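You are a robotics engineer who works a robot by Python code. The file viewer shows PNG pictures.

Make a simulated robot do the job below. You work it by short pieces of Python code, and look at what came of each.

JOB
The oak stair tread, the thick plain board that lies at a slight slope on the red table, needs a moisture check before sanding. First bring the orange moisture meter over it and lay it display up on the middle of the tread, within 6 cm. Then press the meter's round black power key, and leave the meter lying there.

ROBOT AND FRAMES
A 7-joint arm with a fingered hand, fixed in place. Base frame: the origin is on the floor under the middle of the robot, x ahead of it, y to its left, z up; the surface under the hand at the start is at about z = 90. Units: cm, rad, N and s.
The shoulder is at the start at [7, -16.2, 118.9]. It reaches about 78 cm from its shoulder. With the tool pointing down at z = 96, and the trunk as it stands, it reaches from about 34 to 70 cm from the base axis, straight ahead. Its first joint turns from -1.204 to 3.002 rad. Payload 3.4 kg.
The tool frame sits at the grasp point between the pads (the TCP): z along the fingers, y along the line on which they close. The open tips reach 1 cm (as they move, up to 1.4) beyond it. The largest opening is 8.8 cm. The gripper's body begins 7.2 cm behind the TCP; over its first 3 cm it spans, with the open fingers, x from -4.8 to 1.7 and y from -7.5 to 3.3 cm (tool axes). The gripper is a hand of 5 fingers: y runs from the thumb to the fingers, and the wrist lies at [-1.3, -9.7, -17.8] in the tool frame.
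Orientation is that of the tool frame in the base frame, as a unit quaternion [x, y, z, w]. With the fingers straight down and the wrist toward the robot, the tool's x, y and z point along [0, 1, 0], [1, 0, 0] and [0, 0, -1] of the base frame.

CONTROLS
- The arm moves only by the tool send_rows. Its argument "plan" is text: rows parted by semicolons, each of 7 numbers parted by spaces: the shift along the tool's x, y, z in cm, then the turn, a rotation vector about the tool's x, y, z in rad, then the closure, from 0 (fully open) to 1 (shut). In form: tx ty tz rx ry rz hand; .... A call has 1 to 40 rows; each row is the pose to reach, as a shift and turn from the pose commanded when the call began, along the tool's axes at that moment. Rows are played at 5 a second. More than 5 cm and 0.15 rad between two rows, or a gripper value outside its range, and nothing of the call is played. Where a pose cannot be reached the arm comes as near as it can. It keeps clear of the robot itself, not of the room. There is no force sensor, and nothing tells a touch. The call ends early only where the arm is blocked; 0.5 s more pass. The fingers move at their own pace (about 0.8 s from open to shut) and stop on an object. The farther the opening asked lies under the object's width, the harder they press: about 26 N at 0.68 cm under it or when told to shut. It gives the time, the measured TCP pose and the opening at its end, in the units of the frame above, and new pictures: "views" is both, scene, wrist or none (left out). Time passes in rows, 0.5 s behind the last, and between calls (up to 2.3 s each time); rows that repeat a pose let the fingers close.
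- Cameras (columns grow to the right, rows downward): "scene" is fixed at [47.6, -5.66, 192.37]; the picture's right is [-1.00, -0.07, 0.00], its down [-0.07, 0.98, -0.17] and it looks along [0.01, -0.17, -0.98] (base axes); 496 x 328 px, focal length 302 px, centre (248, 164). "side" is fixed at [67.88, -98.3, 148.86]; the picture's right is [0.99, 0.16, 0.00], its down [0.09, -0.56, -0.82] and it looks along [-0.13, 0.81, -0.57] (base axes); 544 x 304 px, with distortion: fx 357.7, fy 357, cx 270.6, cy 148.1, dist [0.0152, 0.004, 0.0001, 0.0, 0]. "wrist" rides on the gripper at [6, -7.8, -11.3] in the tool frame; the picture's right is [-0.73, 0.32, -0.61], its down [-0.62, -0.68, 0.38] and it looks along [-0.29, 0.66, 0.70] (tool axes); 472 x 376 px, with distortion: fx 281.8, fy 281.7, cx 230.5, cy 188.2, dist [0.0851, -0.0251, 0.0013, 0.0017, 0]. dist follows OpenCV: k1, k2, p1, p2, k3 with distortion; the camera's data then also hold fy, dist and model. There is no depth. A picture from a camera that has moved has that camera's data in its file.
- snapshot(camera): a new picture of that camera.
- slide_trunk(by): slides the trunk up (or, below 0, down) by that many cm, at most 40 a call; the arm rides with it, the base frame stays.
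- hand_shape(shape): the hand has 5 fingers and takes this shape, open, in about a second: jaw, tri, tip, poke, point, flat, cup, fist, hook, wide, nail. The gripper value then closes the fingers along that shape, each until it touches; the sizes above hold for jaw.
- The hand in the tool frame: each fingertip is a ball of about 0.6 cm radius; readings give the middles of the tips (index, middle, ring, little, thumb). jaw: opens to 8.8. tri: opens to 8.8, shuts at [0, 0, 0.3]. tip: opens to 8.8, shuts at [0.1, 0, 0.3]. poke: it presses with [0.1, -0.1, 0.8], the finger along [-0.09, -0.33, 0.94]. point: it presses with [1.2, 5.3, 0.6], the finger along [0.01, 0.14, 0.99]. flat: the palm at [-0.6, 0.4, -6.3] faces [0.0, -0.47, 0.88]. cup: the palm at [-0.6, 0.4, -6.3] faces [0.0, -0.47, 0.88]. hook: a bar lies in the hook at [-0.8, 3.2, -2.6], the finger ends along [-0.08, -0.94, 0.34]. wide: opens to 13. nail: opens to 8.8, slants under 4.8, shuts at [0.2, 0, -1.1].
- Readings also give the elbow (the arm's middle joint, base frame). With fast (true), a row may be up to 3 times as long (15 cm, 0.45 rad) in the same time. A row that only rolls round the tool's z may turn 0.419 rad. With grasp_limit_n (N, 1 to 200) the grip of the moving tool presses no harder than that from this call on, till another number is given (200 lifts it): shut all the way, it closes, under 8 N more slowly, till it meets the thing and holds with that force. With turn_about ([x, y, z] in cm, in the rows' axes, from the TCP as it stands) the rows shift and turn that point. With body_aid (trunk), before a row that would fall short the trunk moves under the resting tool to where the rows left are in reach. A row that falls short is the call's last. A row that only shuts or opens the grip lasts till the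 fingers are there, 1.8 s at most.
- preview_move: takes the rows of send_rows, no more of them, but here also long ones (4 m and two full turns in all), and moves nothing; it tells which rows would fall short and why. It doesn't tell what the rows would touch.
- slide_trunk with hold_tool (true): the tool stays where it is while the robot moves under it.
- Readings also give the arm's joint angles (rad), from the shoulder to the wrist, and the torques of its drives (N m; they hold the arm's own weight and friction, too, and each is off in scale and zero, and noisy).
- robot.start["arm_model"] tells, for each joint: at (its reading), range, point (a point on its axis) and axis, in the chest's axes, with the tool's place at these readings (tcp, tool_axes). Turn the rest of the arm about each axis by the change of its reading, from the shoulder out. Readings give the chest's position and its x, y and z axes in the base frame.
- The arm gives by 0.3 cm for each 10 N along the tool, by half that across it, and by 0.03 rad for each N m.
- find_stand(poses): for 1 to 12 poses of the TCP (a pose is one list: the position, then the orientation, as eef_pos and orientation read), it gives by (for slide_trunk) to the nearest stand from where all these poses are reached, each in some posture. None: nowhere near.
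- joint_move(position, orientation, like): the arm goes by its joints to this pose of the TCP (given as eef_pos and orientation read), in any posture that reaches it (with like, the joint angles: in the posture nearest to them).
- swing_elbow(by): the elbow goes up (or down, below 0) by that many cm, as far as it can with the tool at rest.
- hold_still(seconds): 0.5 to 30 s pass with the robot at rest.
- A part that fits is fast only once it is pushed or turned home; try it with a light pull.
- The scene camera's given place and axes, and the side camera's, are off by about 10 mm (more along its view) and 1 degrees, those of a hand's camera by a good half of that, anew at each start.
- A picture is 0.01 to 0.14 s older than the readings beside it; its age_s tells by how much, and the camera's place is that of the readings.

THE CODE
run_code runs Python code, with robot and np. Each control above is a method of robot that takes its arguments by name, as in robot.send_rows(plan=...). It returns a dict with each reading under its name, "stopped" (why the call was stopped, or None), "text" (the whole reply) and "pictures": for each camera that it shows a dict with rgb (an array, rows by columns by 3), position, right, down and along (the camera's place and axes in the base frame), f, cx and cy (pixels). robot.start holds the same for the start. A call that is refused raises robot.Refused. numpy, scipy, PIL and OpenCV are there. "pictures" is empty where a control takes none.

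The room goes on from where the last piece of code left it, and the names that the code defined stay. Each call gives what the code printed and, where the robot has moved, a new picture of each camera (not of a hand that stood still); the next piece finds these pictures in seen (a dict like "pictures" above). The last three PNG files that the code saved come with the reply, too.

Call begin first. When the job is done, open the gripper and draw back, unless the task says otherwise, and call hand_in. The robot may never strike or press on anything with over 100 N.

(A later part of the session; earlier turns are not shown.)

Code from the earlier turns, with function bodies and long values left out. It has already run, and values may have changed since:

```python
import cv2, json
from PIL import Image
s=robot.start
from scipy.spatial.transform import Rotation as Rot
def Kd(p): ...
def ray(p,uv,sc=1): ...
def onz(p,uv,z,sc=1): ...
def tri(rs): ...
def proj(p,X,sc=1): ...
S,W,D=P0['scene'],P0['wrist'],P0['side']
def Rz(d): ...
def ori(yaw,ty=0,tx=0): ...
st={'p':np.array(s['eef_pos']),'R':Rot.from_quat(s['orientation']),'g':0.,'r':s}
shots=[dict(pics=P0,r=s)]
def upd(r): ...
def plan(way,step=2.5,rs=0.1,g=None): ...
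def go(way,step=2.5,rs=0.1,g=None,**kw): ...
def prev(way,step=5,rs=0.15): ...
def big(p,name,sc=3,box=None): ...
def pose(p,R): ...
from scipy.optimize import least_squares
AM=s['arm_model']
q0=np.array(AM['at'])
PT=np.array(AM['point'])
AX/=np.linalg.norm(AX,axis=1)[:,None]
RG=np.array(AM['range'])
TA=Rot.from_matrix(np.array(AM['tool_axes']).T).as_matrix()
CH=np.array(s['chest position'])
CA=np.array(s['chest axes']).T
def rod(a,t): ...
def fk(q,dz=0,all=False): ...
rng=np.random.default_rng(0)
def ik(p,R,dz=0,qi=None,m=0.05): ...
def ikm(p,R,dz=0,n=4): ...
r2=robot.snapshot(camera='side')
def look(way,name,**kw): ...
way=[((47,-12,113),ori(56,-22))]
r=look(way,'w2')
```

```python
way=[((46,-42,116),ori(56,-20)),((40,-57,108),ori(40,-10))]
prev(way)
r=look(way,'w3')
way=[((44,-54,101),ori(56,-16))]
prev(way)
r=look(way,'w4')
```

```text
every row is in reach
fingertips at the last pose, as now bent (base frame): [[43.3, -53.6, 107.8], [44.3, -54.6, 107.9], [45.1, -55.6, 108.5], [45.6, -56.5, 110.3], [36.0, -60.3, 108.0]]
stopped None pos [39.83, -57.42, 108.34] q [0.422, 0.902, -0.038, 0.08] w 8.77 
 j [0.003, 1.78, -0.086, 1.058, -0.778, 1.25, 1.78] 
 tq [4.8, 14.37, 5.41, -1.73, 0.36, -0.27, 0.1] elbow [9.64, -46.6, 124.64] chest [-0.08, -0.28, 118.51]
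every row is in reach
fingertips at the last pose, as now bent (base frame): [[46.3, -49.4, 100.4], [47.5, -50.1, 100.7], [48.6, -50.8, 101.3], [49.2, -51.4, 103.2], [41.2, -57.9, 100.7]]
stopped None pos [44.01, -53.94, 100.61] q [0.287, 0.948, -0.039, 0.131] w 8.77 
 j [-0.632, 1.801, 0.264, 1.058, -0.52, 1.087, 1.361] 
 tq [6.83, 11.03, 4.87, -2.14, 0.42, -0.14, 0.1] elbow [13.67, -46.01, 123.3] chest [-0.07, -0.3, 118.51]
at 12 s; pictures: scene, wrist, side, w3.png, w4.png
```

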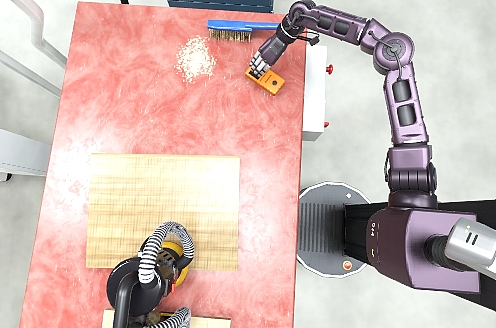

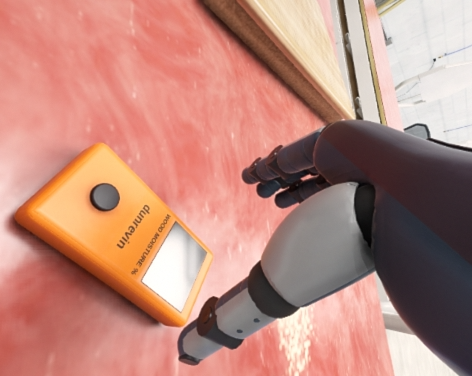

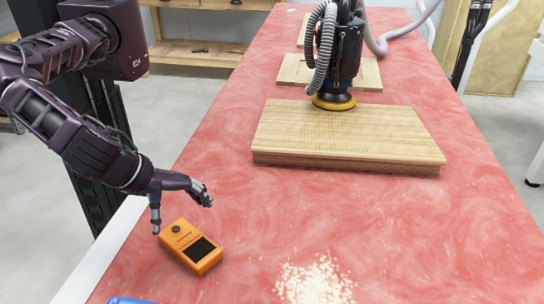

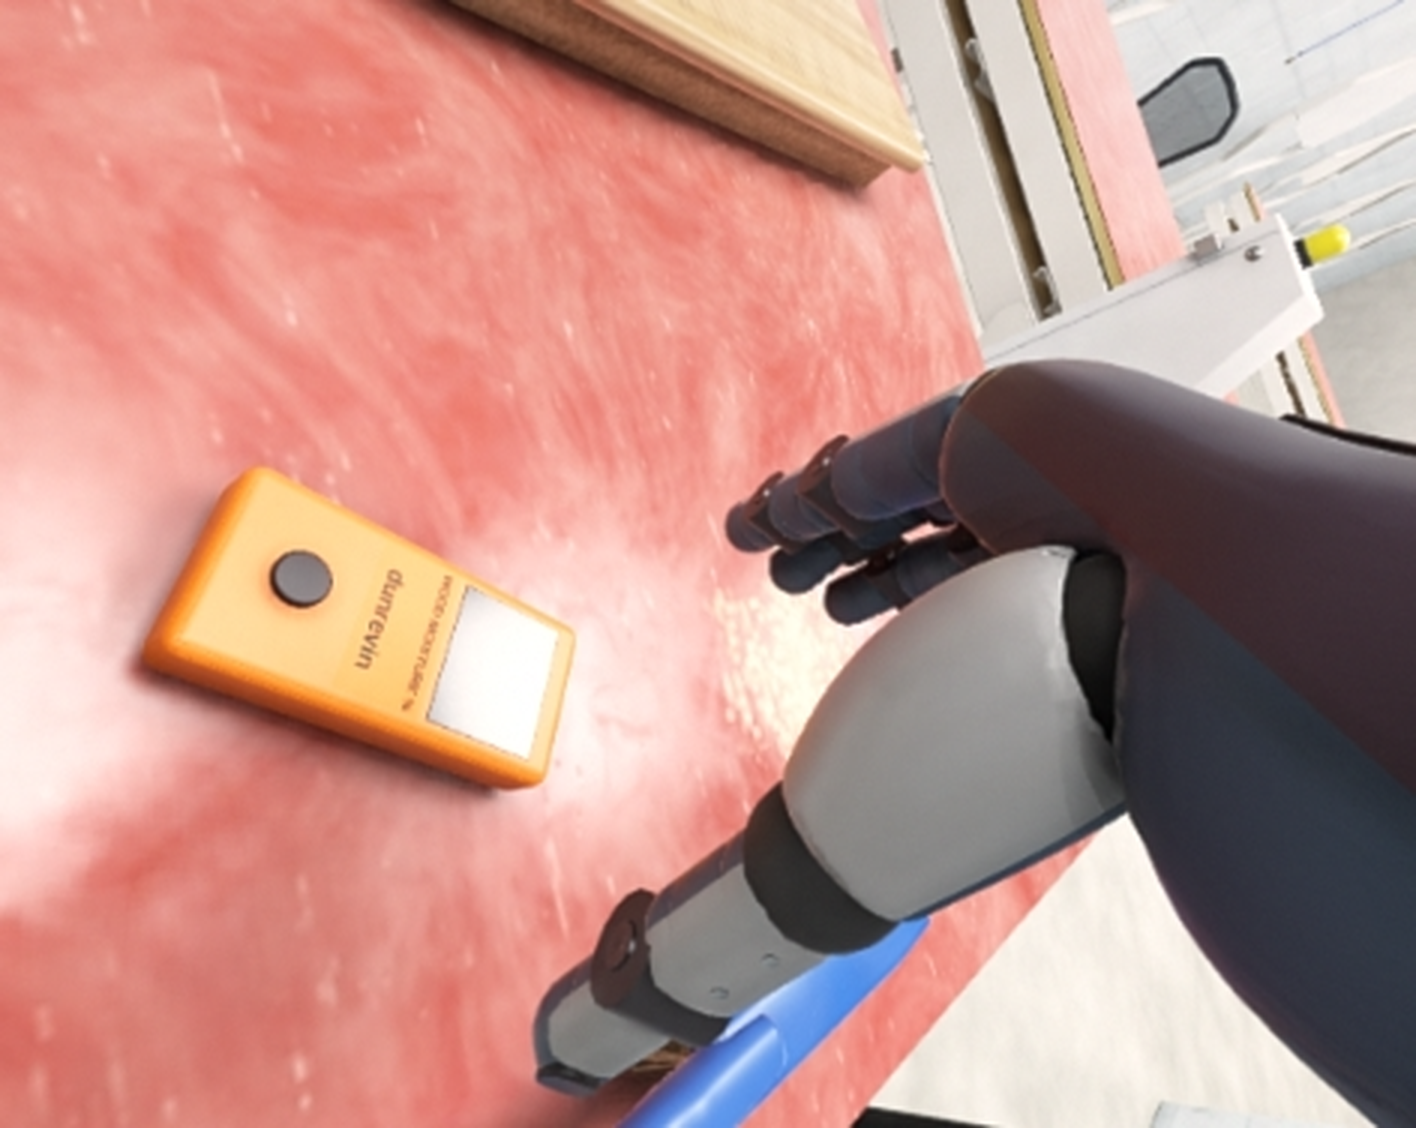

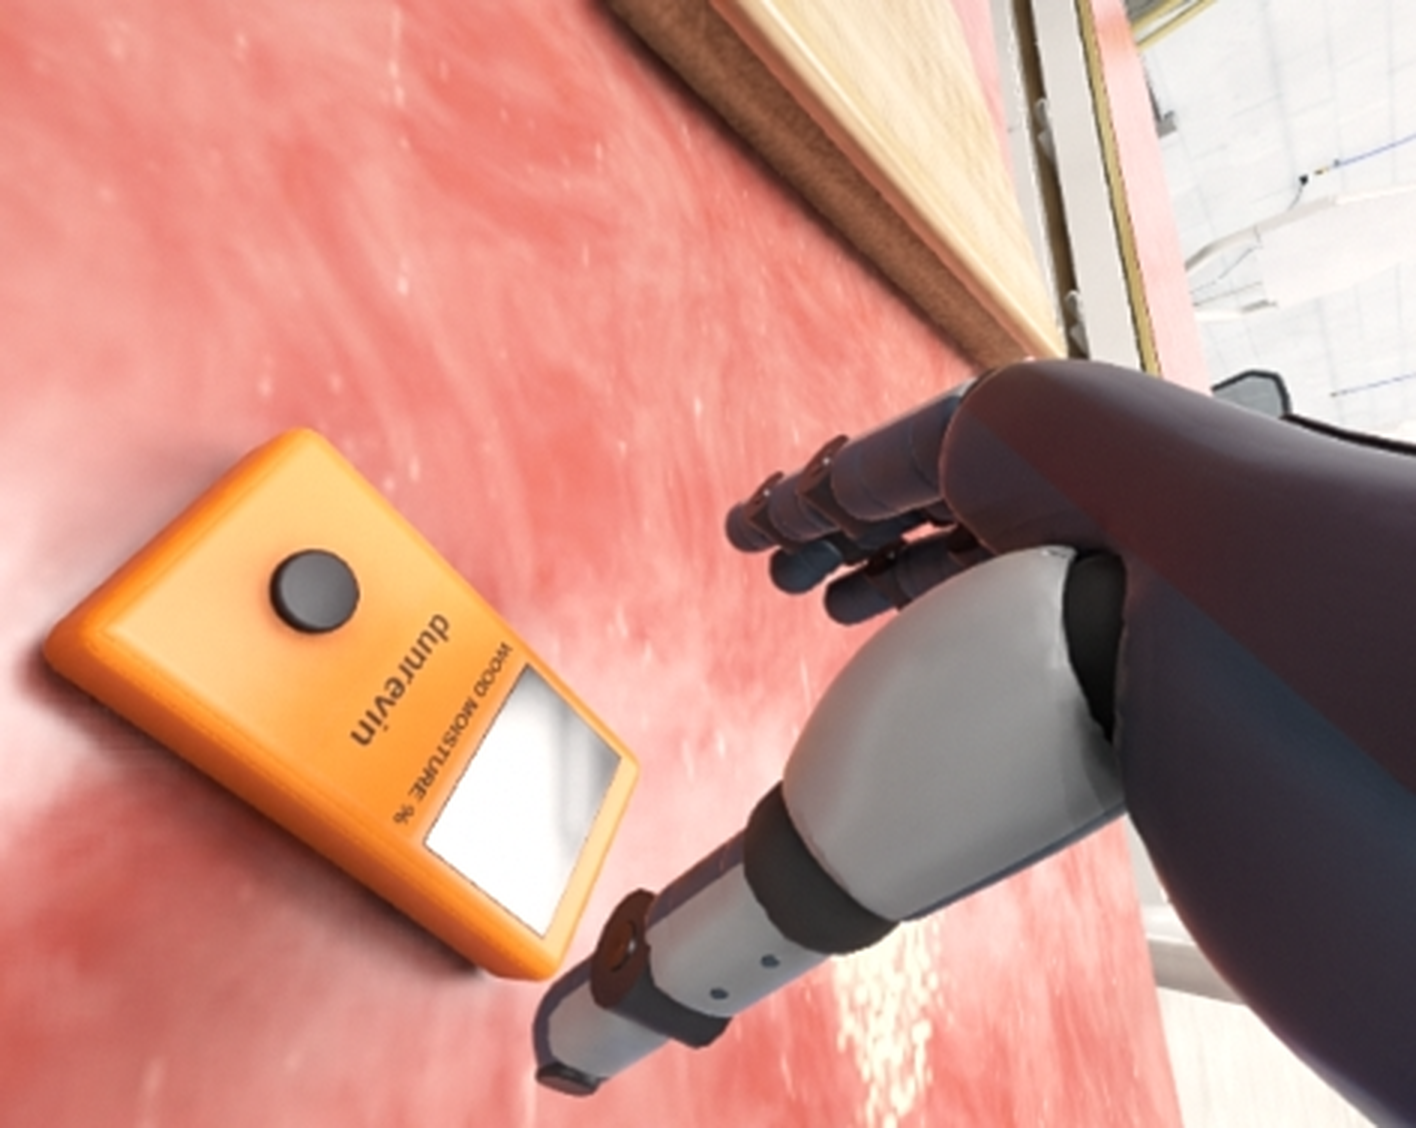

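```python
rs=robot.snapshot(camera='wrist'); print({k:v for k,v in rs.items() if k in('eef_pos','orientation','chest position')})
print(rs['pictures']['wrist']['position'],shots[4]['pics']['wrist']['position'], np.abs(rs['pictures']['wrist']['rgb'].astype(int)-shots[4]['pics']['wrist']['rgb']).mean())
cams={'S':S,'D':D,**{f'w{i}':shots[i]['pics']['wrist'] for i in range(5)}}
obs={'key':dict(w0=(573,807),w3=(304,578),w4=(319,590),D=(527,685),S=(824,248)),
'd1':dict(w0=(733,773),w3=(529,759),w4=(544,938),D=(588,791),S=(772,189)),
'd2':dict(w0=(681,808),w3=(426,719),w4=(424,845),D=(547,752),S=(798,207)),
'd3':dict(w0=(635,712),w3=(470,586),w4=(527,663),D=(609,711),S=(775,236)),
'd4':dict(w0=(692,685),w3=(560,634),w4=(621,758),D=(650,741),S=(746,216)),
't4':dict(w2=(284,46),S=(713,811),D=(802,296)),
't3':dict(w1=(752,190),S=(258,802),D=(1236,319)),
'b1':dict(w0=(128,256),w1=(241,335),w2=(170,992),D=(760,490)),
'b2':dict(w3=(862,187),D=(1318,526)),
't1':dict(w0=(163,197),w1=(301,322),w2=(256,1040),S=(720,472),D=(755,443)),
't2':dict(w3=(921,158),S=(275,462),D=(1336,480))}
def adj(p,x):
    M=np.stack([p['right'],p['down'],p['along']],1); M=Rot.from_matrix(M).as_matrix()
    M2=M@Rot.from_rotvec(x[3:]).as_matrix(); q=dict(p); q['position']=p['position']+M@x[:3]; q['right'],q['down'],q['along']=M2.T; return q
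def tipw(r,i): return np.array(r['eef_pos'])+Rot.from_quat(r['orientation']).apply(r['fingertips'][i])
known=[('w0',tipw(s,0),(750,527),6),('w0',tipw(s,1),(796,569),6),('w0',tipw(s,2),(848,601),6),('w0',tipw(s,4),(572,1045),12)]
def BA():
    names=list(obs); X0=np.array([tri([ray(cams[c],u,3) for c,u in obs[n].items()])[0] for n in names])
    def cam(c,x): return adj(cams[c],x[{'w':0,'S':6,'D':12}[c[0]]:][:6])
    def f(x):
        cs={c:cam(c,x) for c in cams}; out=[]
        for i,n in enumerate(names):
            for c,u in obs[n].items(): out+=list((proj(cs[c],x[18+3*i:21+3*i],3)[0]-u)/(5 if n in('t1','t2','b1','b2') else 2.5))
        for c,X,u,sg in known: out+=list((proj(cs[c],X,3)[0]-u)/sg)
        return np.r_[out,x[:3]/.4,x[3:6]/.008,x[6:9]/.9,x[9:12]/.014,x[12:15]/.9,x[15:18]/.014]
    r=least_squares(f,np.r_[np.zeros(18),X0.ravel()],loss='soft_l1'); x=r.x
    print('cost',r.cost,'w',x[:3],np.degrees(x[3:6]),'S',x[6:9],np.degrees(x[9:12]),'D',x[12:15],np.degrees(x[15:18]))
    PX={n:x[18+3*i:21+3*i] for i,n in enumerate(names)}
    for n in names: print(n,PX[n],{c:(proj(cam(c,x),PX[n],3)[0]-u).round(0).tolist() for c,u in obs[n].items()})
    for c,X,u,sg in known: print(c,proj(cam(c,x),X,3)[0]-u)
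    return x[:6],x[6:12],x[12:18],PX
xw,xs,xd,PX=BA()
```

```text
{}
[ 32.42 -55.52 109.95] [ 32.42 -55.52 109.95] 13.1073127028489
cost 12.718505418448716 w [-0.15 -0.   -0.15] [ 0.07 -0.1   0.2 ] S [ 0.27  0.52 -0.78] [-0.88  0.22 -0.1 ] D [0.58 0.41 0.33] [ 0.38 -0.05  0.07]
key [ 40.91 -50.64  93.09] {'w0': [1.0, 0.0], 'w3': [-1.0, -2.0], 'w4': [-0.0, 1.0], 'D': [2.0, -0.0], 'S': [1.0, -0.0]}
d1 [ 47.67 -58.1   92.68] {'w0': [2.0, -0.0], 'w3': [-0.0, -1.0], 'w4': [-1.0, -0.0], 'D': [0.0, 0.0], 'S': [-1.0, -3.0]}
d2 [ 44.08 -55.8   92.72] {'w0': [-1.0, 1.0], 'w3': [1.0, -1.0], 'w4': [0.0, -0.0], 'D': [-1.0, 2.0], 'S': [2.0, -1.0]}
d3 [ 46.84 -51.5   92.75] {'w0': [-0.0, -0.0], 'w3': [-2.0, -1.0], 'w4': [1.0, 3.0], 'D': [-0.0, -3.0], 'S': [-1.0, 2.0]}
d4 [ 50.34 -53.82  92.81] {'w0': [1.0, -2.0], 'w3': [-2.0, -2.0], 'w4': [0.0, 2.0], 'D': [-1.0, 0.0], 'S': [0.0, 2.0]}
t4 [49.04 13.34 91.86] {'w2': [-1.0, -0.0], 'S': [-1.0, -1.0], 'D': [1.0, -1.0]}
t3 [97.9  16.38 91.08] {'w1': [1.0, 2.0], 'S': [0.0, 2.0], 'D': [-2.0, 0.0]}
b1 [ 51.1  -22.16  90.44] {'w0': [-3.0, 3.0], 'w1': [1.0, 2.0], 'w2': [1.0, 0.0], 'D': [-0.0, -5.0]}
b2 [ 99.66 -19.6   89.87] {'w3': [0.0, -0.0], 'D': [-0.0, 1.0]}
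t1 [ 51.17 -22.93  95.29] {'w0': [0.0, -3.0], 'w1': [1.0, -1.0], 'w2': [-2.0, 1.0], 'S': [-2.0, -1.0], 'D': [2.0, 3.0]}
t2 [ 99.58 -20.36  95.38] {'w3': [-1.0, -1.0], 'S': [0.0, -1.0], 'D': [1.0, 0.0]}
w0 [5.85 3.04]
w0 [-1.29 -0.18]
w0 [-2.49  1.44]
w0 [ 11.86 -18.94]
at 12 s; pictures: none, as the robot has not moved
```

```python
from scipy.interpolate import splprep,splev
Sc,Dc=adj(S,xs),adj(D,xd); Wc=[adj(shots[i]['pics']['wrist'],xw) for i in range(5)]
def dens(pts,n=200):
    t,u=splprep(np.array(pts,float).T,s=0,k=2); return np.array(splev(np.linspace(0,1,n),t)).T
hw=[(640,280),(660,345),(720,392),(800,410),(880,405),(1000,375),(1100,325),(1180,270),(1240,190),(1250,110)]
hd=dens([(925,280),(950,240),(965,190),(977,130),(987,70),(992,15)]); hs=dens([(545,805),(568,750),(555,700),(520,677),(480,695),(450,745),(438,800),(440,845)])
HOSE=[]
for u in hw:
    o,v=ray(Wc[2],u,3); X=o+np.linspace(15,70,500)[:,None]*v
    ed=np.linalg.norm(proj(Dc,X,3)[:,None]-hd[None],axis=2).min(1); es=np.linalg.norm(proj(Sc,X,3)[:,None]-hs[None],axis=2).min(1)
    i=np.argmin(ed**2+es**2); HOSE.append(X[i]); print(u,X[i],ed[i].round(),es[i].round())
HOSE=np.array(HOSE)
print('disc',tri([ray(Sc,(497,790),3),ray(Dc,(1003,298),3)]))
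# rectified top view of the meter
def rect(p,o,ex,ey,half=9,res=30):
    g=(np.arange(2*half*res)-half*res)/res; A,B=np.meshgrid(g,-g)
    X=o+A[...,None]*ex+B[...,None]*ey; uv=proj(p,X.reshape(-1,3)).reshape(*A.shape,2).astype(np.float32)
    im=cv2.remap(p['rgb'],uv[...,0],uv[...,1],cv2.INTER_CUBIC)
    for k in range(-half,half+1):
        c=(0,0,255) if k==0 else (0,160,0); a=(k+half)*res
        im[:,min(a,im.shape[1]-1)]=im[:,min(a,im.shape[1]-1)]//2+np.array(c)//2; im[min(a,im.shape[0]-1)]=im[min(a,im.shape[0]-1)]//2+np.array(c)//2
    return im
dc=np.mean([PX[k] for k in('d1','d2','d3','d4')],0); L=(PX['d1']+PX['d4']-PX['d2']-PX['d3']); L[2]=0; L/=np.linalg.norm(L)
L2=dc-PX['key']; print('axis',np.degrees(np.arctan2(L[1],L[0])),np.degrees(np.arctan2(L2[1],L2[0])),dc,np.linalg.norm(L2[:2]))
L=np.array([np.cos(np.radians(-33)),np.sin(np.radians(-33)),0]); Wd=np.cross([0,0,1],L); MC=(dc+PX['key'])/2; MC[2]=92.5; print(MC)
Image.fromarray(np.hstack([rect(p,MC,L,Wd,8) for p in (Wc[0],Wc[3],Wc[4])])).save('rect.png')
```

```text
(640, 280) [64.14  8.97 98.57] 1.0 2.0
(660, 345) [64.07  4.93 99.98] 1.0 1.0
(720, 392) [ 65.06   2.15 102.8 ] 0.0 1.0
(800, 410) [ 66.04   0.73 106.41] 1.0 2.0
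(880, 405) [ 66.5    0.25 109.95] 3.0 4.0
(1000, 375) [ 67.52   0.76 114.61] 2.0 6.0
(1100, 325) [ 68.08   2.08 118.23] 4.0 7.0
(1180, 270) [ 68.34   3.58 120.97] 4.0 5.0
(1240, 190) [ 68.37   6.09 123.04] 4.0 5.0
(1250, 110) [ 68.36   9.2  123.65] 4.0 3.0
disc (array([71.87, 12.64, 93.57]), array([0.07, 0.07]))
axis -33.08704415638882 -33.36680991312229 [ 47.24 -54.8   92.74] 7.5726715238726685
[ 44.07 -52.72  92.5 ]
at 12 s; pictures: rect.png
```

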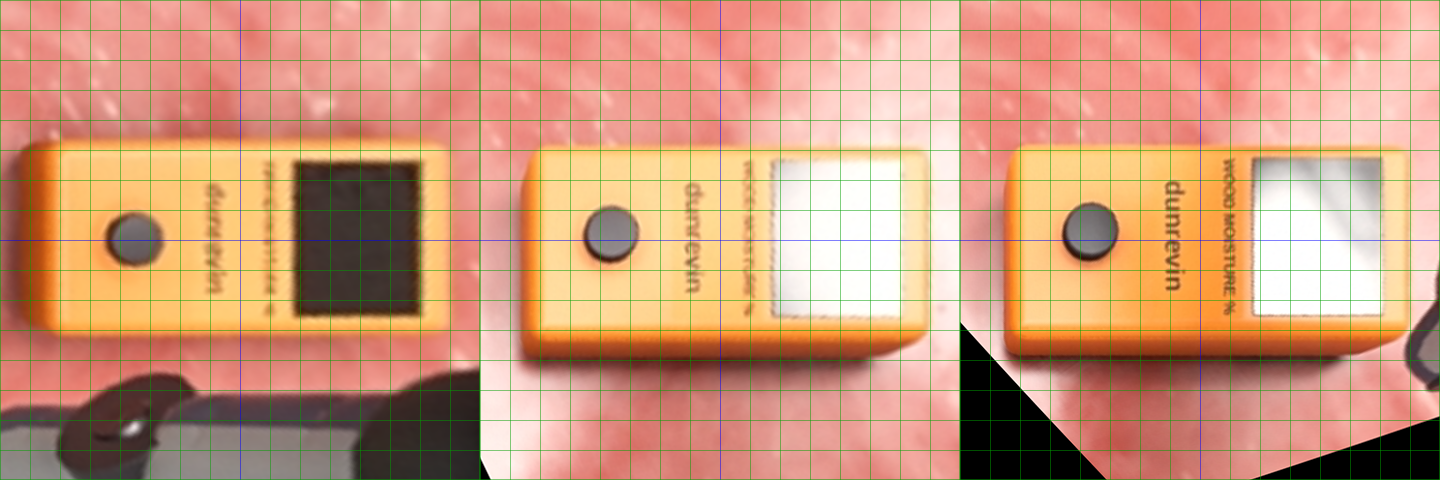

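```python
for g in (0.25,0.0):
    r=robot.send_rows(plan=';'.join([f'0 0 0 0 0 0 {g}']*3)); print(g,r['grip_width'],r['fingertips'])
upd(r)
T=np.array([PX[k] for k in('t1','t2','t3','t4')]); TC=T.mean(0); nrm=np.linalg.svd(T-TC)[2][2]; nrm*=np.sign(nrm[2]); print(TC,nrm,np.degrees(np.arccos(nrm[2])))
def tz(x,y): return TC[2]-(nrm[0]*(x-TC[0])+nrm[1]*(y-TC[1]))/nrm[2]
ax=np.cross([0,0,1],nrm); Rs=Rot.from_rotvec(ax/np.linalg.norm(ax)*np.arccos(nrm[2]))
for x in (71.5,72.5,73.5):
  for yaw in (20,30,40):
    for ty in (-18,-24):
      out=[]
      for dz in (0,-7):
        q,e=ik(np.array((x,-6,tz(x,-6)+1.5)),Rs*ori(yaw,ty),dz,np.array([0,1.8,0,.8,0,1,2]),m=.02); out.append(f'e {e:.2f} q4 {q[3]:.2f} q6 {q[5]:.2f}')
      print(x,yaw,ty,out)
```

```text
0.25 6.52 [[0.42, 3.83, 0.31], [-0.85, 3.9, 0.31], [-2.24, 3.98, -0.01], [-3.59, 3.97, -1.26], [0.04, -3.83, 0.28]]
0.0 8.18 [[0.48, 4.81, 0.28], [-0.78, 4.9, 0.34], [-2.35, 5.11, -0.03], [-3.61, 4.82, -1.66], [-0.04, -4.95, 0.06]]
stopped None pos [44.01, -53.89, 100.64] q [0.288, 0.948, -0.039, 0.131] w 8.18 
 j [-0.627, 1.799, 0.26, 1.063, -0.525, 1.086, 1.365] 
 tq [6.52, 11.56, 4.97, -2.36, 0.45, -0.05, 0.09] elbow [13.67, -46.01, 123.3] chest [-0.06, -0.29, 118.51]
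[74.42 -3.39 93.4 ] [0.   0.11 0.99] 6.049394186357391
71.5 20 -18 ['e 14.50 q4 1.65 q6 -0.51', 'e 14.42 q4 1.37 q6 0.37']
71.5 20 -24 ['e 15.01 q4 1.68 q6 -0.56', 'e 12.65 q4 1.63 q6 -0.66']
71.5 30 -18 ['e 13.85 q4 1.64 q6 -0.42', 'e 12.74 q4 1.40 q6 0.38']
71.5 30 -24 ['e 14.18 q4 1.66 q6 -0.47', 'e 11.72 q4 1.61 q6 -0.57']
71.5 40 -18 ['e 13.35 q4 1.62 q6 -0.33', 'e 11.42 q4 1.44 q6 0.38']
71.5 40 -24 ['e 13.49 q4 1.64 q6 -0.37', 'e 11.73 q4 1.45 q6 0.39']
72.5 20 -18 ['e 15.13 q4 1.62 q6 -0.48', 'e 14.84 q4 1.36 q6 0.36']
72.5 20 -24 ['e 15.60 q4 1.66 q6 -0.54', 'e 13.24 q4 1.61 q6 -0.64']
72.5 30 -18 ['e 14.48 q4 1.62 q6 -0.41', 'e 12.05 q4 1.56 q6 -0.51']
72.5 30 -24 ['e 14.79 q4 1.64 q6 -0.45', 'e 12.33 q4 1.59 q6 -0.55']
72.5 40 -18 ['e 14.00 q4 1.60 q6 -0.32', 'e 12.02 q4 1.43 q6 0.36']
72.5 40 -24 ['e 14.13 q4 1.63 q6 -0.36', 'e 12.28 q4 1.44 q6 0.37']
73.5 20 -18 ['e 15.86 q4 1.57 q6 -0.44', 'e 13.39 q4 1.57 q6 -0.57']
73.5 20 -24 ['e 16.21 q4 1.64 q6 -0.52', 'e 13.85 q4 1.60 q6 -0.62']
73.5 30 -18 ['e 15.13 q4 1.61 q6 -0.39', 'e 13.78 q4 1.39 q6 0.36']
73.5 30 -24 ['e 15.42 q4 1.63 q6 -0.44', 'e 12.97 q4 1.58 q6 -0.53']
73.5 40 -18 ['e 14.67 q4 1.59 q6 -0.31', 'e 12.63 q4 1.42 q6 0.35']
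73.5 40 -24 ['e 15.42 q4 1.48 q6 0.22', 'e 12.86 q4 1.43 q6 0.36']
at 19 s; pictures: scene, wrist, side
```

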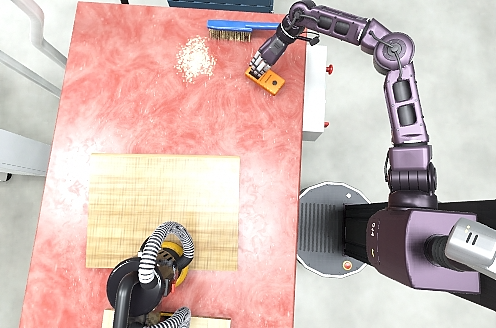

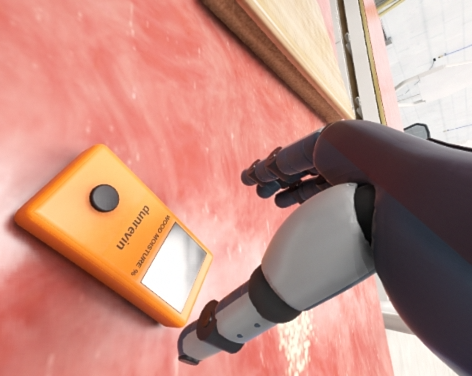

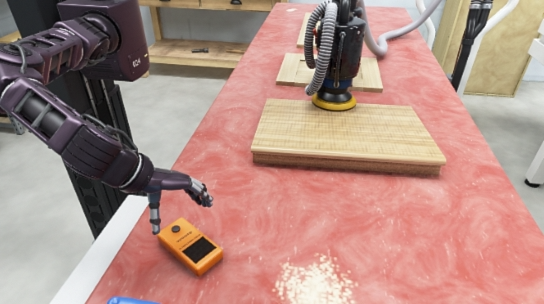

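```python
qd0=np.array([1.4,0,0,.6,0,.6,1.5])
for x in (71.5,72.5,73.5):
  for yaw in (20,30,40):
    for ty in (-18,):
      out=[]
      for dz in (0,-7):
        q,e=ik(np.array((x,-6,tz(x,-6)+1.5)),Rs*ori(yaw,ty),dz,qd0,m=.02); out.append(f'e {e:.2f} {q}')
      print(x,yaw,ty,out)
pg=np.array([44.3,-52.9,91.5])
for dz in (0,-7):
  sols=[]
  for i in range(25):
    q,e=ik(pg,ori(57,-18),dz,rng.uniform(RG[:,0],RG[:,1]))
    if e<.05: sols.append((fk(q,dz,True)[2][3],q))
  for el,q in sorted(sols,key=lambda a:a[0][2]): print(dz,el,q)
```

```text
71.5 20 -18 ['e 0.00 [ 1.47  0.07 -1.62  0.65 -2.16  0.97 -2.84]', 'e 0.00 [ 1.6   0.09 -1.65  0.7  -2.05  1.06 -2.87]']
71.5 30 -18 ['e 0.00 [ 1.58  0.1  -1.96  0.7  -1.77  0.77 -2.98]', 'e 1.03 [ 1.81 -0.05 -2.55  0.57 -0.89  0.72  2.98]']
71.5 40 -18 ['e 0.04 [ 1.48  0.15 -1.65  0.7  -1.86  0.82  2.98]', 'e 1.46 [ 1.6  -0.14 -1.78  0.05 -1.36  0.96  2.5 ]']
72.5 20 -18 ['e 0.00 [ 1.57 -0.05 -2.13  0.45 -1.61  0.79 -2.91]', 'e 0.60 [ 1.61 -0.21 -2.55  0.05 -0.9   0.93  2.98]']
72.5 30 -18 ['e 0.55 [ 1.62  0.05 -2.17  0.65 -1.57  0.68 -2.98]', 'e 0.00 [ 1.43  0.03 -0.97  0.61 -2.47  1.14  2.98]']
72.5 40 -18 ['e 0.22 [ 1.41  0.11 -1.38  0.59 -2.04  0.88  2.86]', 'e 0.00 [ 1.7   0.09 -2.    0.6  -1.39  0.8   2.87]']
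73.5 20 -18 ['e 0.52 [ 1.54 -0.09 -2.13  0.34 -1.57  0.77 -2.98]', 'e 0.24 [ 1.55 -0.2  -0.62  0.07 -2.84  0.95  2.98]']
73.5 30 -18 ['e 1.18 [ 1.61  0.03 -2.18  0.61 -1.57  0.66 -2.98]', 'e 0.00 [ 1.67 -0.05 -2.12  0.36 -1.32  0.83  2.96]']
73.5 40 -18 ['e 2.49 [ 1.68  0.1  -2.28  0.8  -1.57  0.52 -2.98]', 'e 0.00 [ 1.62 -0.   -1.75  0.34 -1.51  0.88  2.69]']
0 [ 13.32 -44.54 107.89] [ 0.3   1.16  0.02  1.06  1.69 -1.33 -1.63]
0 [ 12.68 -45.86 111.74] [ 0.39  1.32 -0.37  1.06 -1.14  1.15  1.46]
0 [ 12.74 -46.1  112.88] [ 0.48  1.36 -0.55  1.06  2.1  -1.1  -1.71]
0 [ 12.74 -46.14 113.09] [ 0.5   1.37 -0.58  1.06 -1.03  1.09  1.43]
0 [ 13.92 -46.41 117.59] [ 1.56  1.43 -1.99  1.06 -0.6   0.93  1.25]
0 [ 14.21 -46.36 118.2 ] [ 1.72  1.41 -2.19  1.06 -0.53  0.92  1.22]
0 [ 15.72 -45.9  120.57] [-1.08  1.82  0.4   1.06 -0.23  0.87  1.07]
0 [ 16.15 -45.74 121.09] [-1.04  1.84  0.31  1.06 -0.16  0.86  1.02]
0 [ 29.64 -37.02 122.49] [1.82 0.67 2.33 1.06 1.48 1.35 0.36]
0 [ 28.52 -37.99 123.45] [1.88 0.72 2.42 1.06 1.35 1.27 0.37]
0 [ 19.63 -44.05 123.84] [-0.98  2.03 -0.1   1.06 -2.78 -0.89 -2.4 ]
0 [ 20.67 -43.47 124.3 ] [-1.    2.08 -0.18  1.06 -2.64 -0.91 -2.47]
0 [ 24.54 -41.01 124.85] [-1.1   2.25 -0.45  1.06 -2.2  -1.05 -2.66]
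-7 [ 12.72 -45.97 105.21] [ 0.39  1.31 -0.08  1.13  1.81 -1.36 -1.52]
-7 [ 12.63 -46.06 105.57] [ 0.4   1.32 -0.12  1.13  1.83 -1.35 -1.52]
-7 [ 12.48 -46.19 106.06] [ 0.41  1.34 -0.16  1.13 -1.27  1.32  1.61]
-7 [ 12.07 -46.71 109.35] [ 0.74  1.46 -0.72  1.13  2.1  -1.19 -1.59]
-7 [ 12.08 -46.77 110.31] [ 1.04  1.48 -1.08  1.13  2.18 -1.15 -1.62]
-7 [ 12.46 -46.71 113.12] [ 2.19  1.46 -2.43  1.13  2.4  -1.05 -1.71]
-7 [ 12.53 -46.68 113.39] [ 2.25  1.45 -2.5   1.13  2.42 -1.04 -1.73]
-7 [ 12.6  -46.65 113.65] [-0.84  1.7   0.58  1.13  2.45 -1.04 -1.74]
-7 [ 12.73 -46.59 114.16] [-0.77  1.72  0.46  1.13 -0.65  1.02  1.38]
-7 [ 13.94 -45.98 116.96] [-0.61  1.83  0.09  1.13  2.78 -0.95 -1.91]
-7 [ 14.56 -45.63 118.  ] [-0.6   1.88 -0.    1.13 -0.25  0.93  1.17]
-7 [ 27.82 -36.99 121.52] [2.09 0.67 2.29 1.13 1.26 1.32 0.44]
-7 [ 18.49 -43.26 121.64] [-0.69  2.11 -0.32  1.13 -2.81 -0.95 -2.3 ]
-7 [ 20.82 -41.76 122.58] [-0.77  2.21 -0.46  1.13 -2.54 -1.01 -2.45]
-7 [ 24.07 -39.59 122.84] [2.26 0.8  2.51 1.13 0.92 1.13 0.55]
at 19 s; pictures: none, as the robot has not moved
```

```python
r=go([((44,-50,116),ori(57,-18))])
pt=np.array([45,-50,114.]); q,e=ik(pt,ori(57,-18),0,np.array([1.1,1.35,-1.2,1.1,2.1,-1.1,-1.6])); print(q,e,fk(q,0,True)[2][3])
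r=upd(robot.joint_move(position=list(map(float,pt)),orientation=list(map(float,ori(57,-18).as_quat())),like=list(map(float,q))))
print(r['text'])
```

```text
stopped None pos [43.9, -49.82, 115.95] q [0.279, 0.947, -0.048, 0.149] w 8.18 
 j [-0.138, 1.918, 0.157, 1.203, -0.695, 1.267, 1.691] 
 tq [5.6, 12.57, 5.69, -2.48, 0.48, -0.24, 0.06] elbow [11.28, -44.94, 129.43] chest [-0.09, -0.31, 118.87]
[ 2.63  1.38 -2.42  1.17  2.19 -1.36 -1.37] 4.744511657748579e-09 [ 12.64 -46.15 124.59]
stopped None pos [44.87, -49.98, 113.97] q [0.282, 0.947, -0.043, 0.151] w 8.18 
 j [1.782, 1.463, -1.414, 1.229, 1.983, -1.428, -1.293] 
 tq [6.58, -2.62, 5.52, -0.52, 0.4, 0.32, 0.13] elbow [13.21, -46.84, 122.9] chest [0.1, -0.36, 121.02]
clock: 29.7
eef_pos: [44.87, -49.98, 113.97]
orientation: [0.282, 0.947, -0.043, 0.151]
grip_width: 8.18
shape: jaw
fingertips: [[0.48, 4.81, 0.28], [-0.85, 5.06, 0.34], [-2.35, 5.0, -0.06], [-3.61, 4.82, -1.66], [-0.04, -4.95, 0.06]]
joint angles: [1.782, 1.463, -1.414, 1.229, 1.983, -1.428, -1.293]
joint torques: [6.58, -2.62, 5.52, -0.52, 0.4, 0.32, 0.13]
elbow: [13.21, -46.84, 122.9]
trunk travel left (down, up): [-67.5, 26.5]
chest position: [0.1, -0.36, 121.02]
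chest axes: [[1.0, 0.0, -0.0003], [0.0, 1.0, 0.0027], [0.0003, -0.0027, 1.0]]
at 30 s; pictures: scene, wrist, side
```

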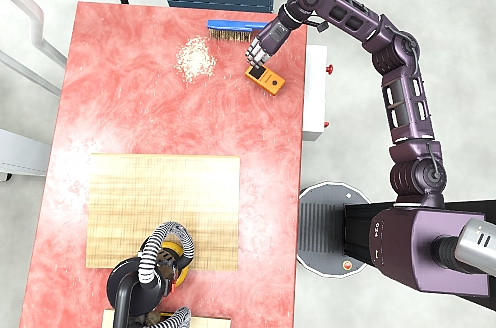

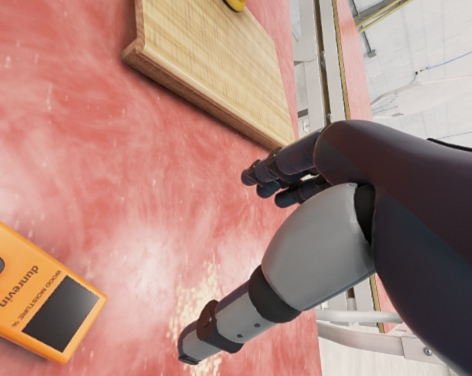

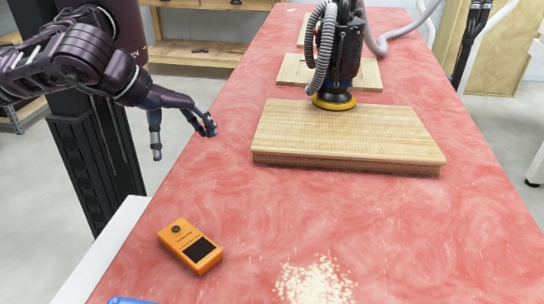

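```python
Rg=ori(57,-18)
r=go([((44.3,-52.9,98),Rg)])
r=upd(robot.slide_trunk(by=-6,hold_tool=True))
Rd=Rs*ori(33,-18); pd=np.array([72.3,-6,tz(72.3,-6)+1.5])
prev([((44.3,-52.9,91.5),Rg),((46,-50,103),Rg),((62,-25,103),ori(40,-18)),((71,-12,100),Rd),(pd+[0,0,2.5],Rd),(pd,Rd)])
```

```text
stopped None pos [44.46, -52.92, 98.11] q [0.283, 0.946, -0.044, 0.151] w 8.18 
 j [1.382, 1.484, -1.574, 1.133, 2.304, -1.042, -1.698] 
 tq [6.72, 3.17, 5.32, -0.85, 0.35, 0.22, 0.16] elbow [12.48, -46.75, 119.94] chest [0.09, -0.36, 121.02]
stopped None pos [44.57, -52.86, 98.13] q [0.283, 0.946, -0.043, 0.151] w 8.18 
 j [1.456, 1.501, -1.429, 1.157, 2.157, -1.197, -1.555] 
 tq [5.94, 1.19, 5.32, -1.02, 0.53, 0.36, 0.05] elbow [12.03, -46.67, 115.17] chest [0.1, -0.34, 115.2]
every row is in reach
fingertips at the last pose, as now bent (base frame): [[75.9, -3.0, 94.1], [76.8, -4.0, 94.6], [77.5, -4.9, 95.4], [77.7, -5.4, 97.4], [67.9, -8.6, 95.1]]
at 36 s; pictures: scene, wrist, side
```

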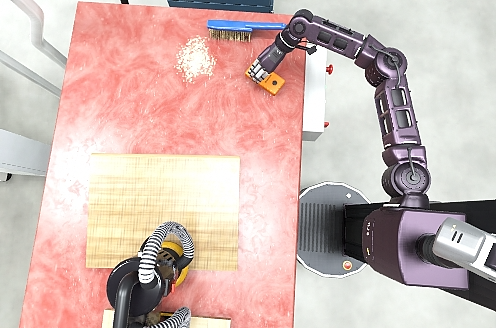

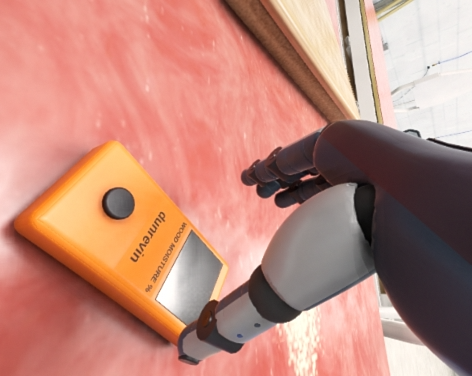

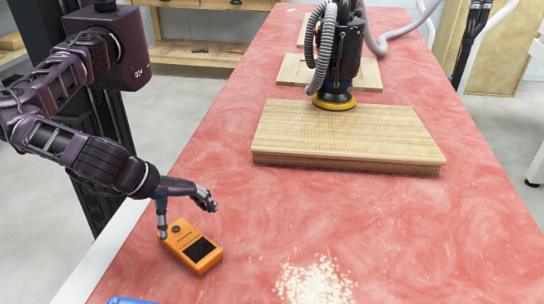

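```python
pg=np.array([44.0,-52.7,91.5])
r=go([((44.0,-52.7,94.2),Rg)],step=1.3)
r=upd(robot.hold_still(seconds=0.5))
def snap(c):
    p=robot.snapshot(camera=c)['pictures'][c]; return adj(p,{'wrist':xw,'scene':xs,'side':xd}[c])
def mark(p,Xs,name,sc=3,box=None):
    im=cv2.resize(p['rgb'],None,fx=sc,fy=sc,interpolation=cv2.INTER_CUBIC)
    for u in proj(p,np.array(Xs),sc): cv2.drawMarker(im,(int(round(u[0])),int(round(u[1]))),(0,255,0),cv2.MARKER_CROSS,12,1)
    if box: im=im[box[1]*sc:box[3]*sc,box[0]*sc:box[2]*sc]
    Image.fromarray(im).save(name+'.png')
MP=[PX[k] for k in('key','d1','d2','d3','d4')]
mark(snap('wrist'),MP,'a'); mark(snap('side'),MP+[tipw(r,i) for i in range(5)],'b',6,(120,170,260,290))
Cm=np.array([44.32,-52.88,0])
for i in range(5): t=tipw(r,i); print(i,(t-Cm)@L,(t-Cm)@Wd,t[2])
```

```text
stopped None pos [43.91, -52.83, 94.01] q [0.277, 0.948, -0.049, 0.149] w 8.18 
 j [1.354, 1.513, -1.475, 1.18, 2.232, -1.087, -1.639] 
 tq [5.86, 2.98, 5.4, -0.7, 0.46, 0.24, 0.08] elbow [11.58, -46.61, 114.26] chest [0.09, -0.36, 115.21]
stopped None pos [43.91, -52.81, 94.03] q [0.278, 0.948, -0.048, 0.148] w 8.18 
 j [1.354, 1.513, -1.475, 1.18, 2.232, -1.087, -1.637] 
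 tq [6.2, 3.11, 5.7, -1.07, 0.43, 0.22, 0.09] elbow [11.58, -46.61, 114.26] chest [0.1, -0.35, 115.21]
0 -0.772351599658753 4.640059613976452 93.57414566744919
1 0.5107068494053905 4.898355386907703 93.92349407516127
2 1.8154564722011228 4.851020755007014 94.76550824038489
3 2.5235748814864682 4.690566922937127 96.67674419813717
4 -0.30527014590758816 -5.114525662601581 94.02834936352475
at 42 s; pictures: scene, wrist, side, a.png, b.png
```

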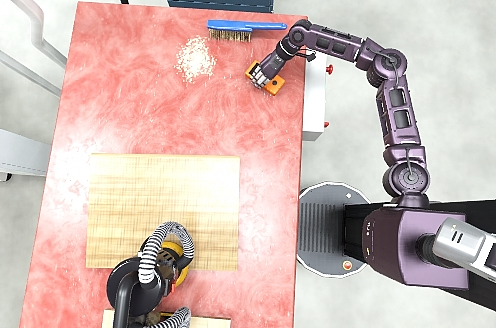

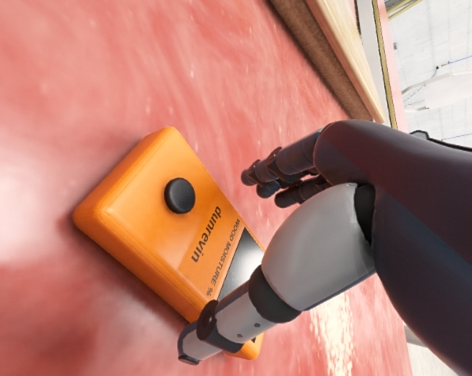

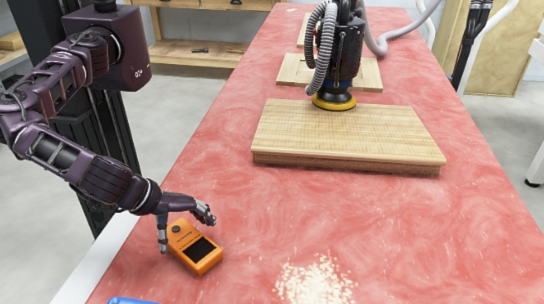

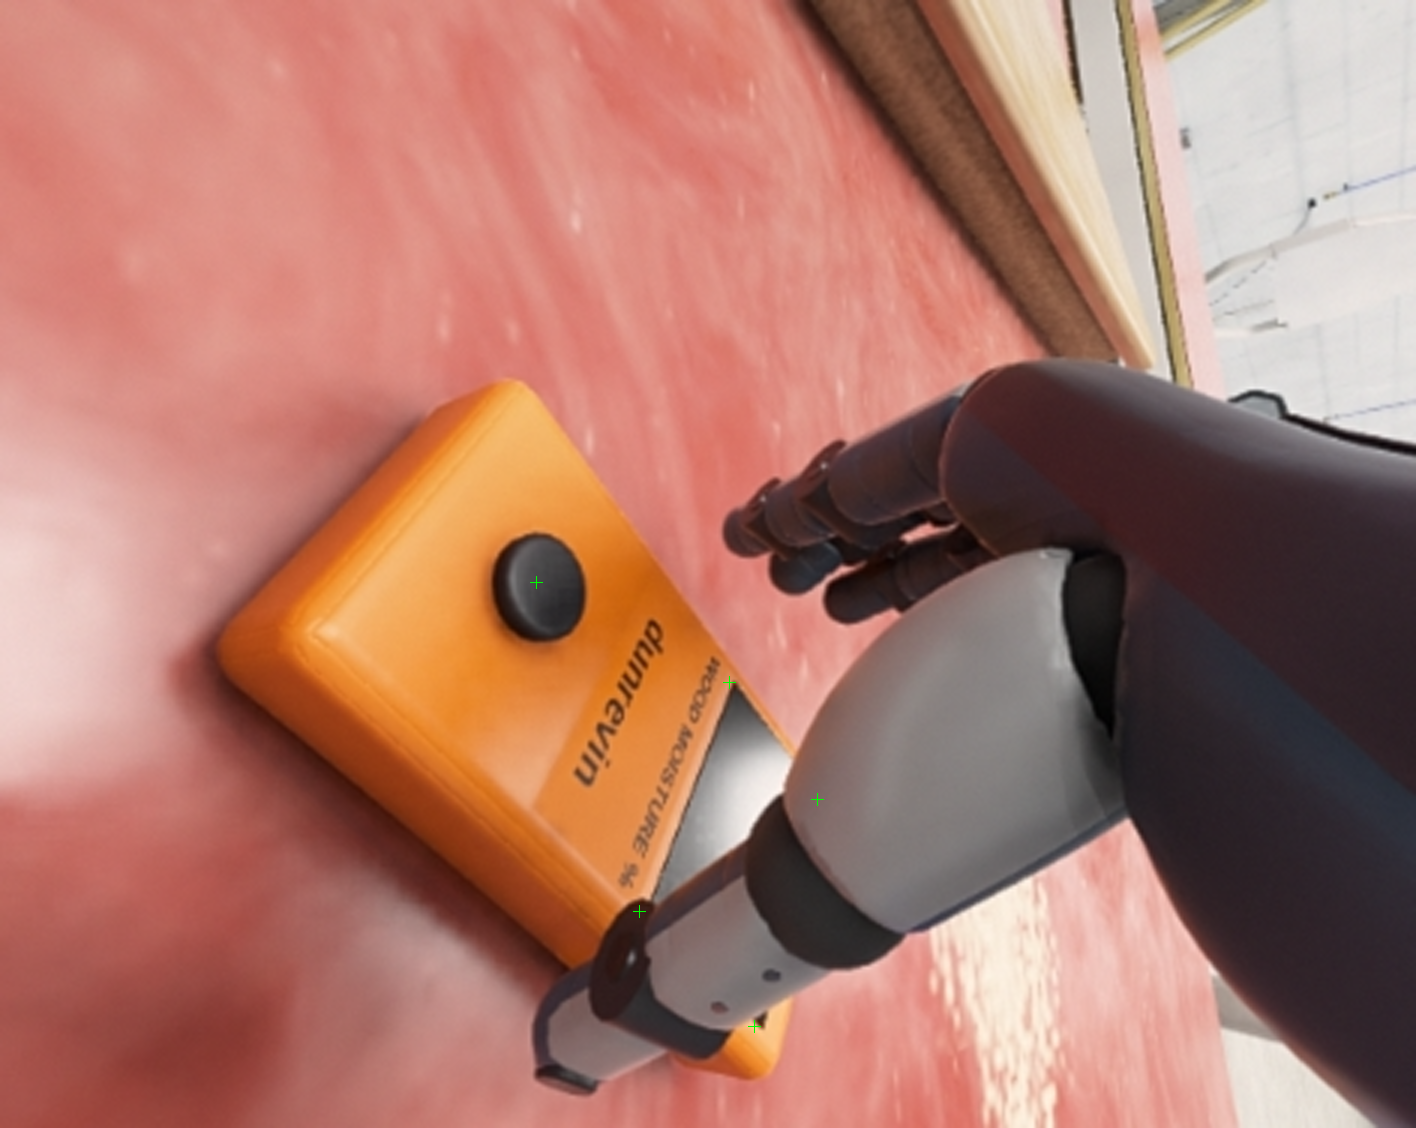

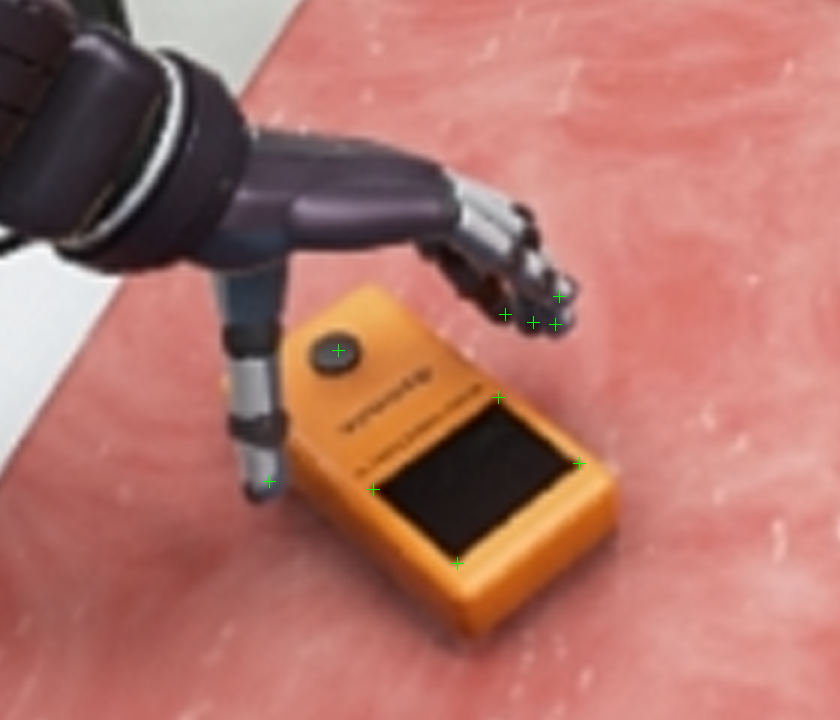

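```python
r=go([((44.05,-52.62,91.5),Rg)],step=0.9)
r=upd(robot.send_rows(plan=';'.join(f'0 0 0 0 0 0 {g}' for g in (.1,.18,.25,.32,.4,.5,.6,.6,.6)),grasp_limit_n=22,views='both')); st['g']=.6
print(r['fingertips'])
for i in range(5): t=tipw(r,i); print(i,(t-Cm)@L,(t-Cm)@Wd,t[2])
mark(snap('wrist'),MP,'a'); mark(snap('side'),MP+[tipw(r,i) for i in range(5)],'b',6,(120,170,260,290))
```

```text
stopped None pos [44.01, -52.49, 91.69] q [0.278, 0.948, -0.042, 0.151] w 8.18 
 j [1.292, 1.499, -1.499, 1.164, 2.309, -1.023, -1.705] 
 tq [5.97, 3.87, 5.48, -0.97, 0.43, 0.22, 0.1] elbow [11.76, -46.77, 114.05] chest [0.1, -0.35, 115.21]
stopped None pos [44.0, -52.57, 91.55] q [0.283, 0.946, -0.041, 0.151] w 5.98 
 j [1.292, 1.503, -1.499, 1.169, 2.306, -1.018, -1.696] 
 tq [7.28, 4.48, 6.29, -1.07, 0.59, 0.19, 0.04] elbow [11.87, -46.82, 114.0] chest [0.12, -0.38, 115.21]
[[0.49, 3.75, 0.29], [-0.89, 3.81, 0.25], [-2.35, 3.77, -0.04], [-3.67, 3.49, -0.98], [0.11, -3.53, 0.32]]
0 -0.7980076124888129 3.8404911004478897 91.15238683444606
1 0.502288331894688 3.89142213346866 91.6173991857823
2 1.8009772159588586 3.8402889544574648 92.34409897277303
3 2.764615049266561 3.546011559546465 93.64379237548863
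4 -0.4575699506557976 -3.4414602451845857 91.18380017949208
at 48 s; pictures: scene, wrist, side, a.png, b.png
```

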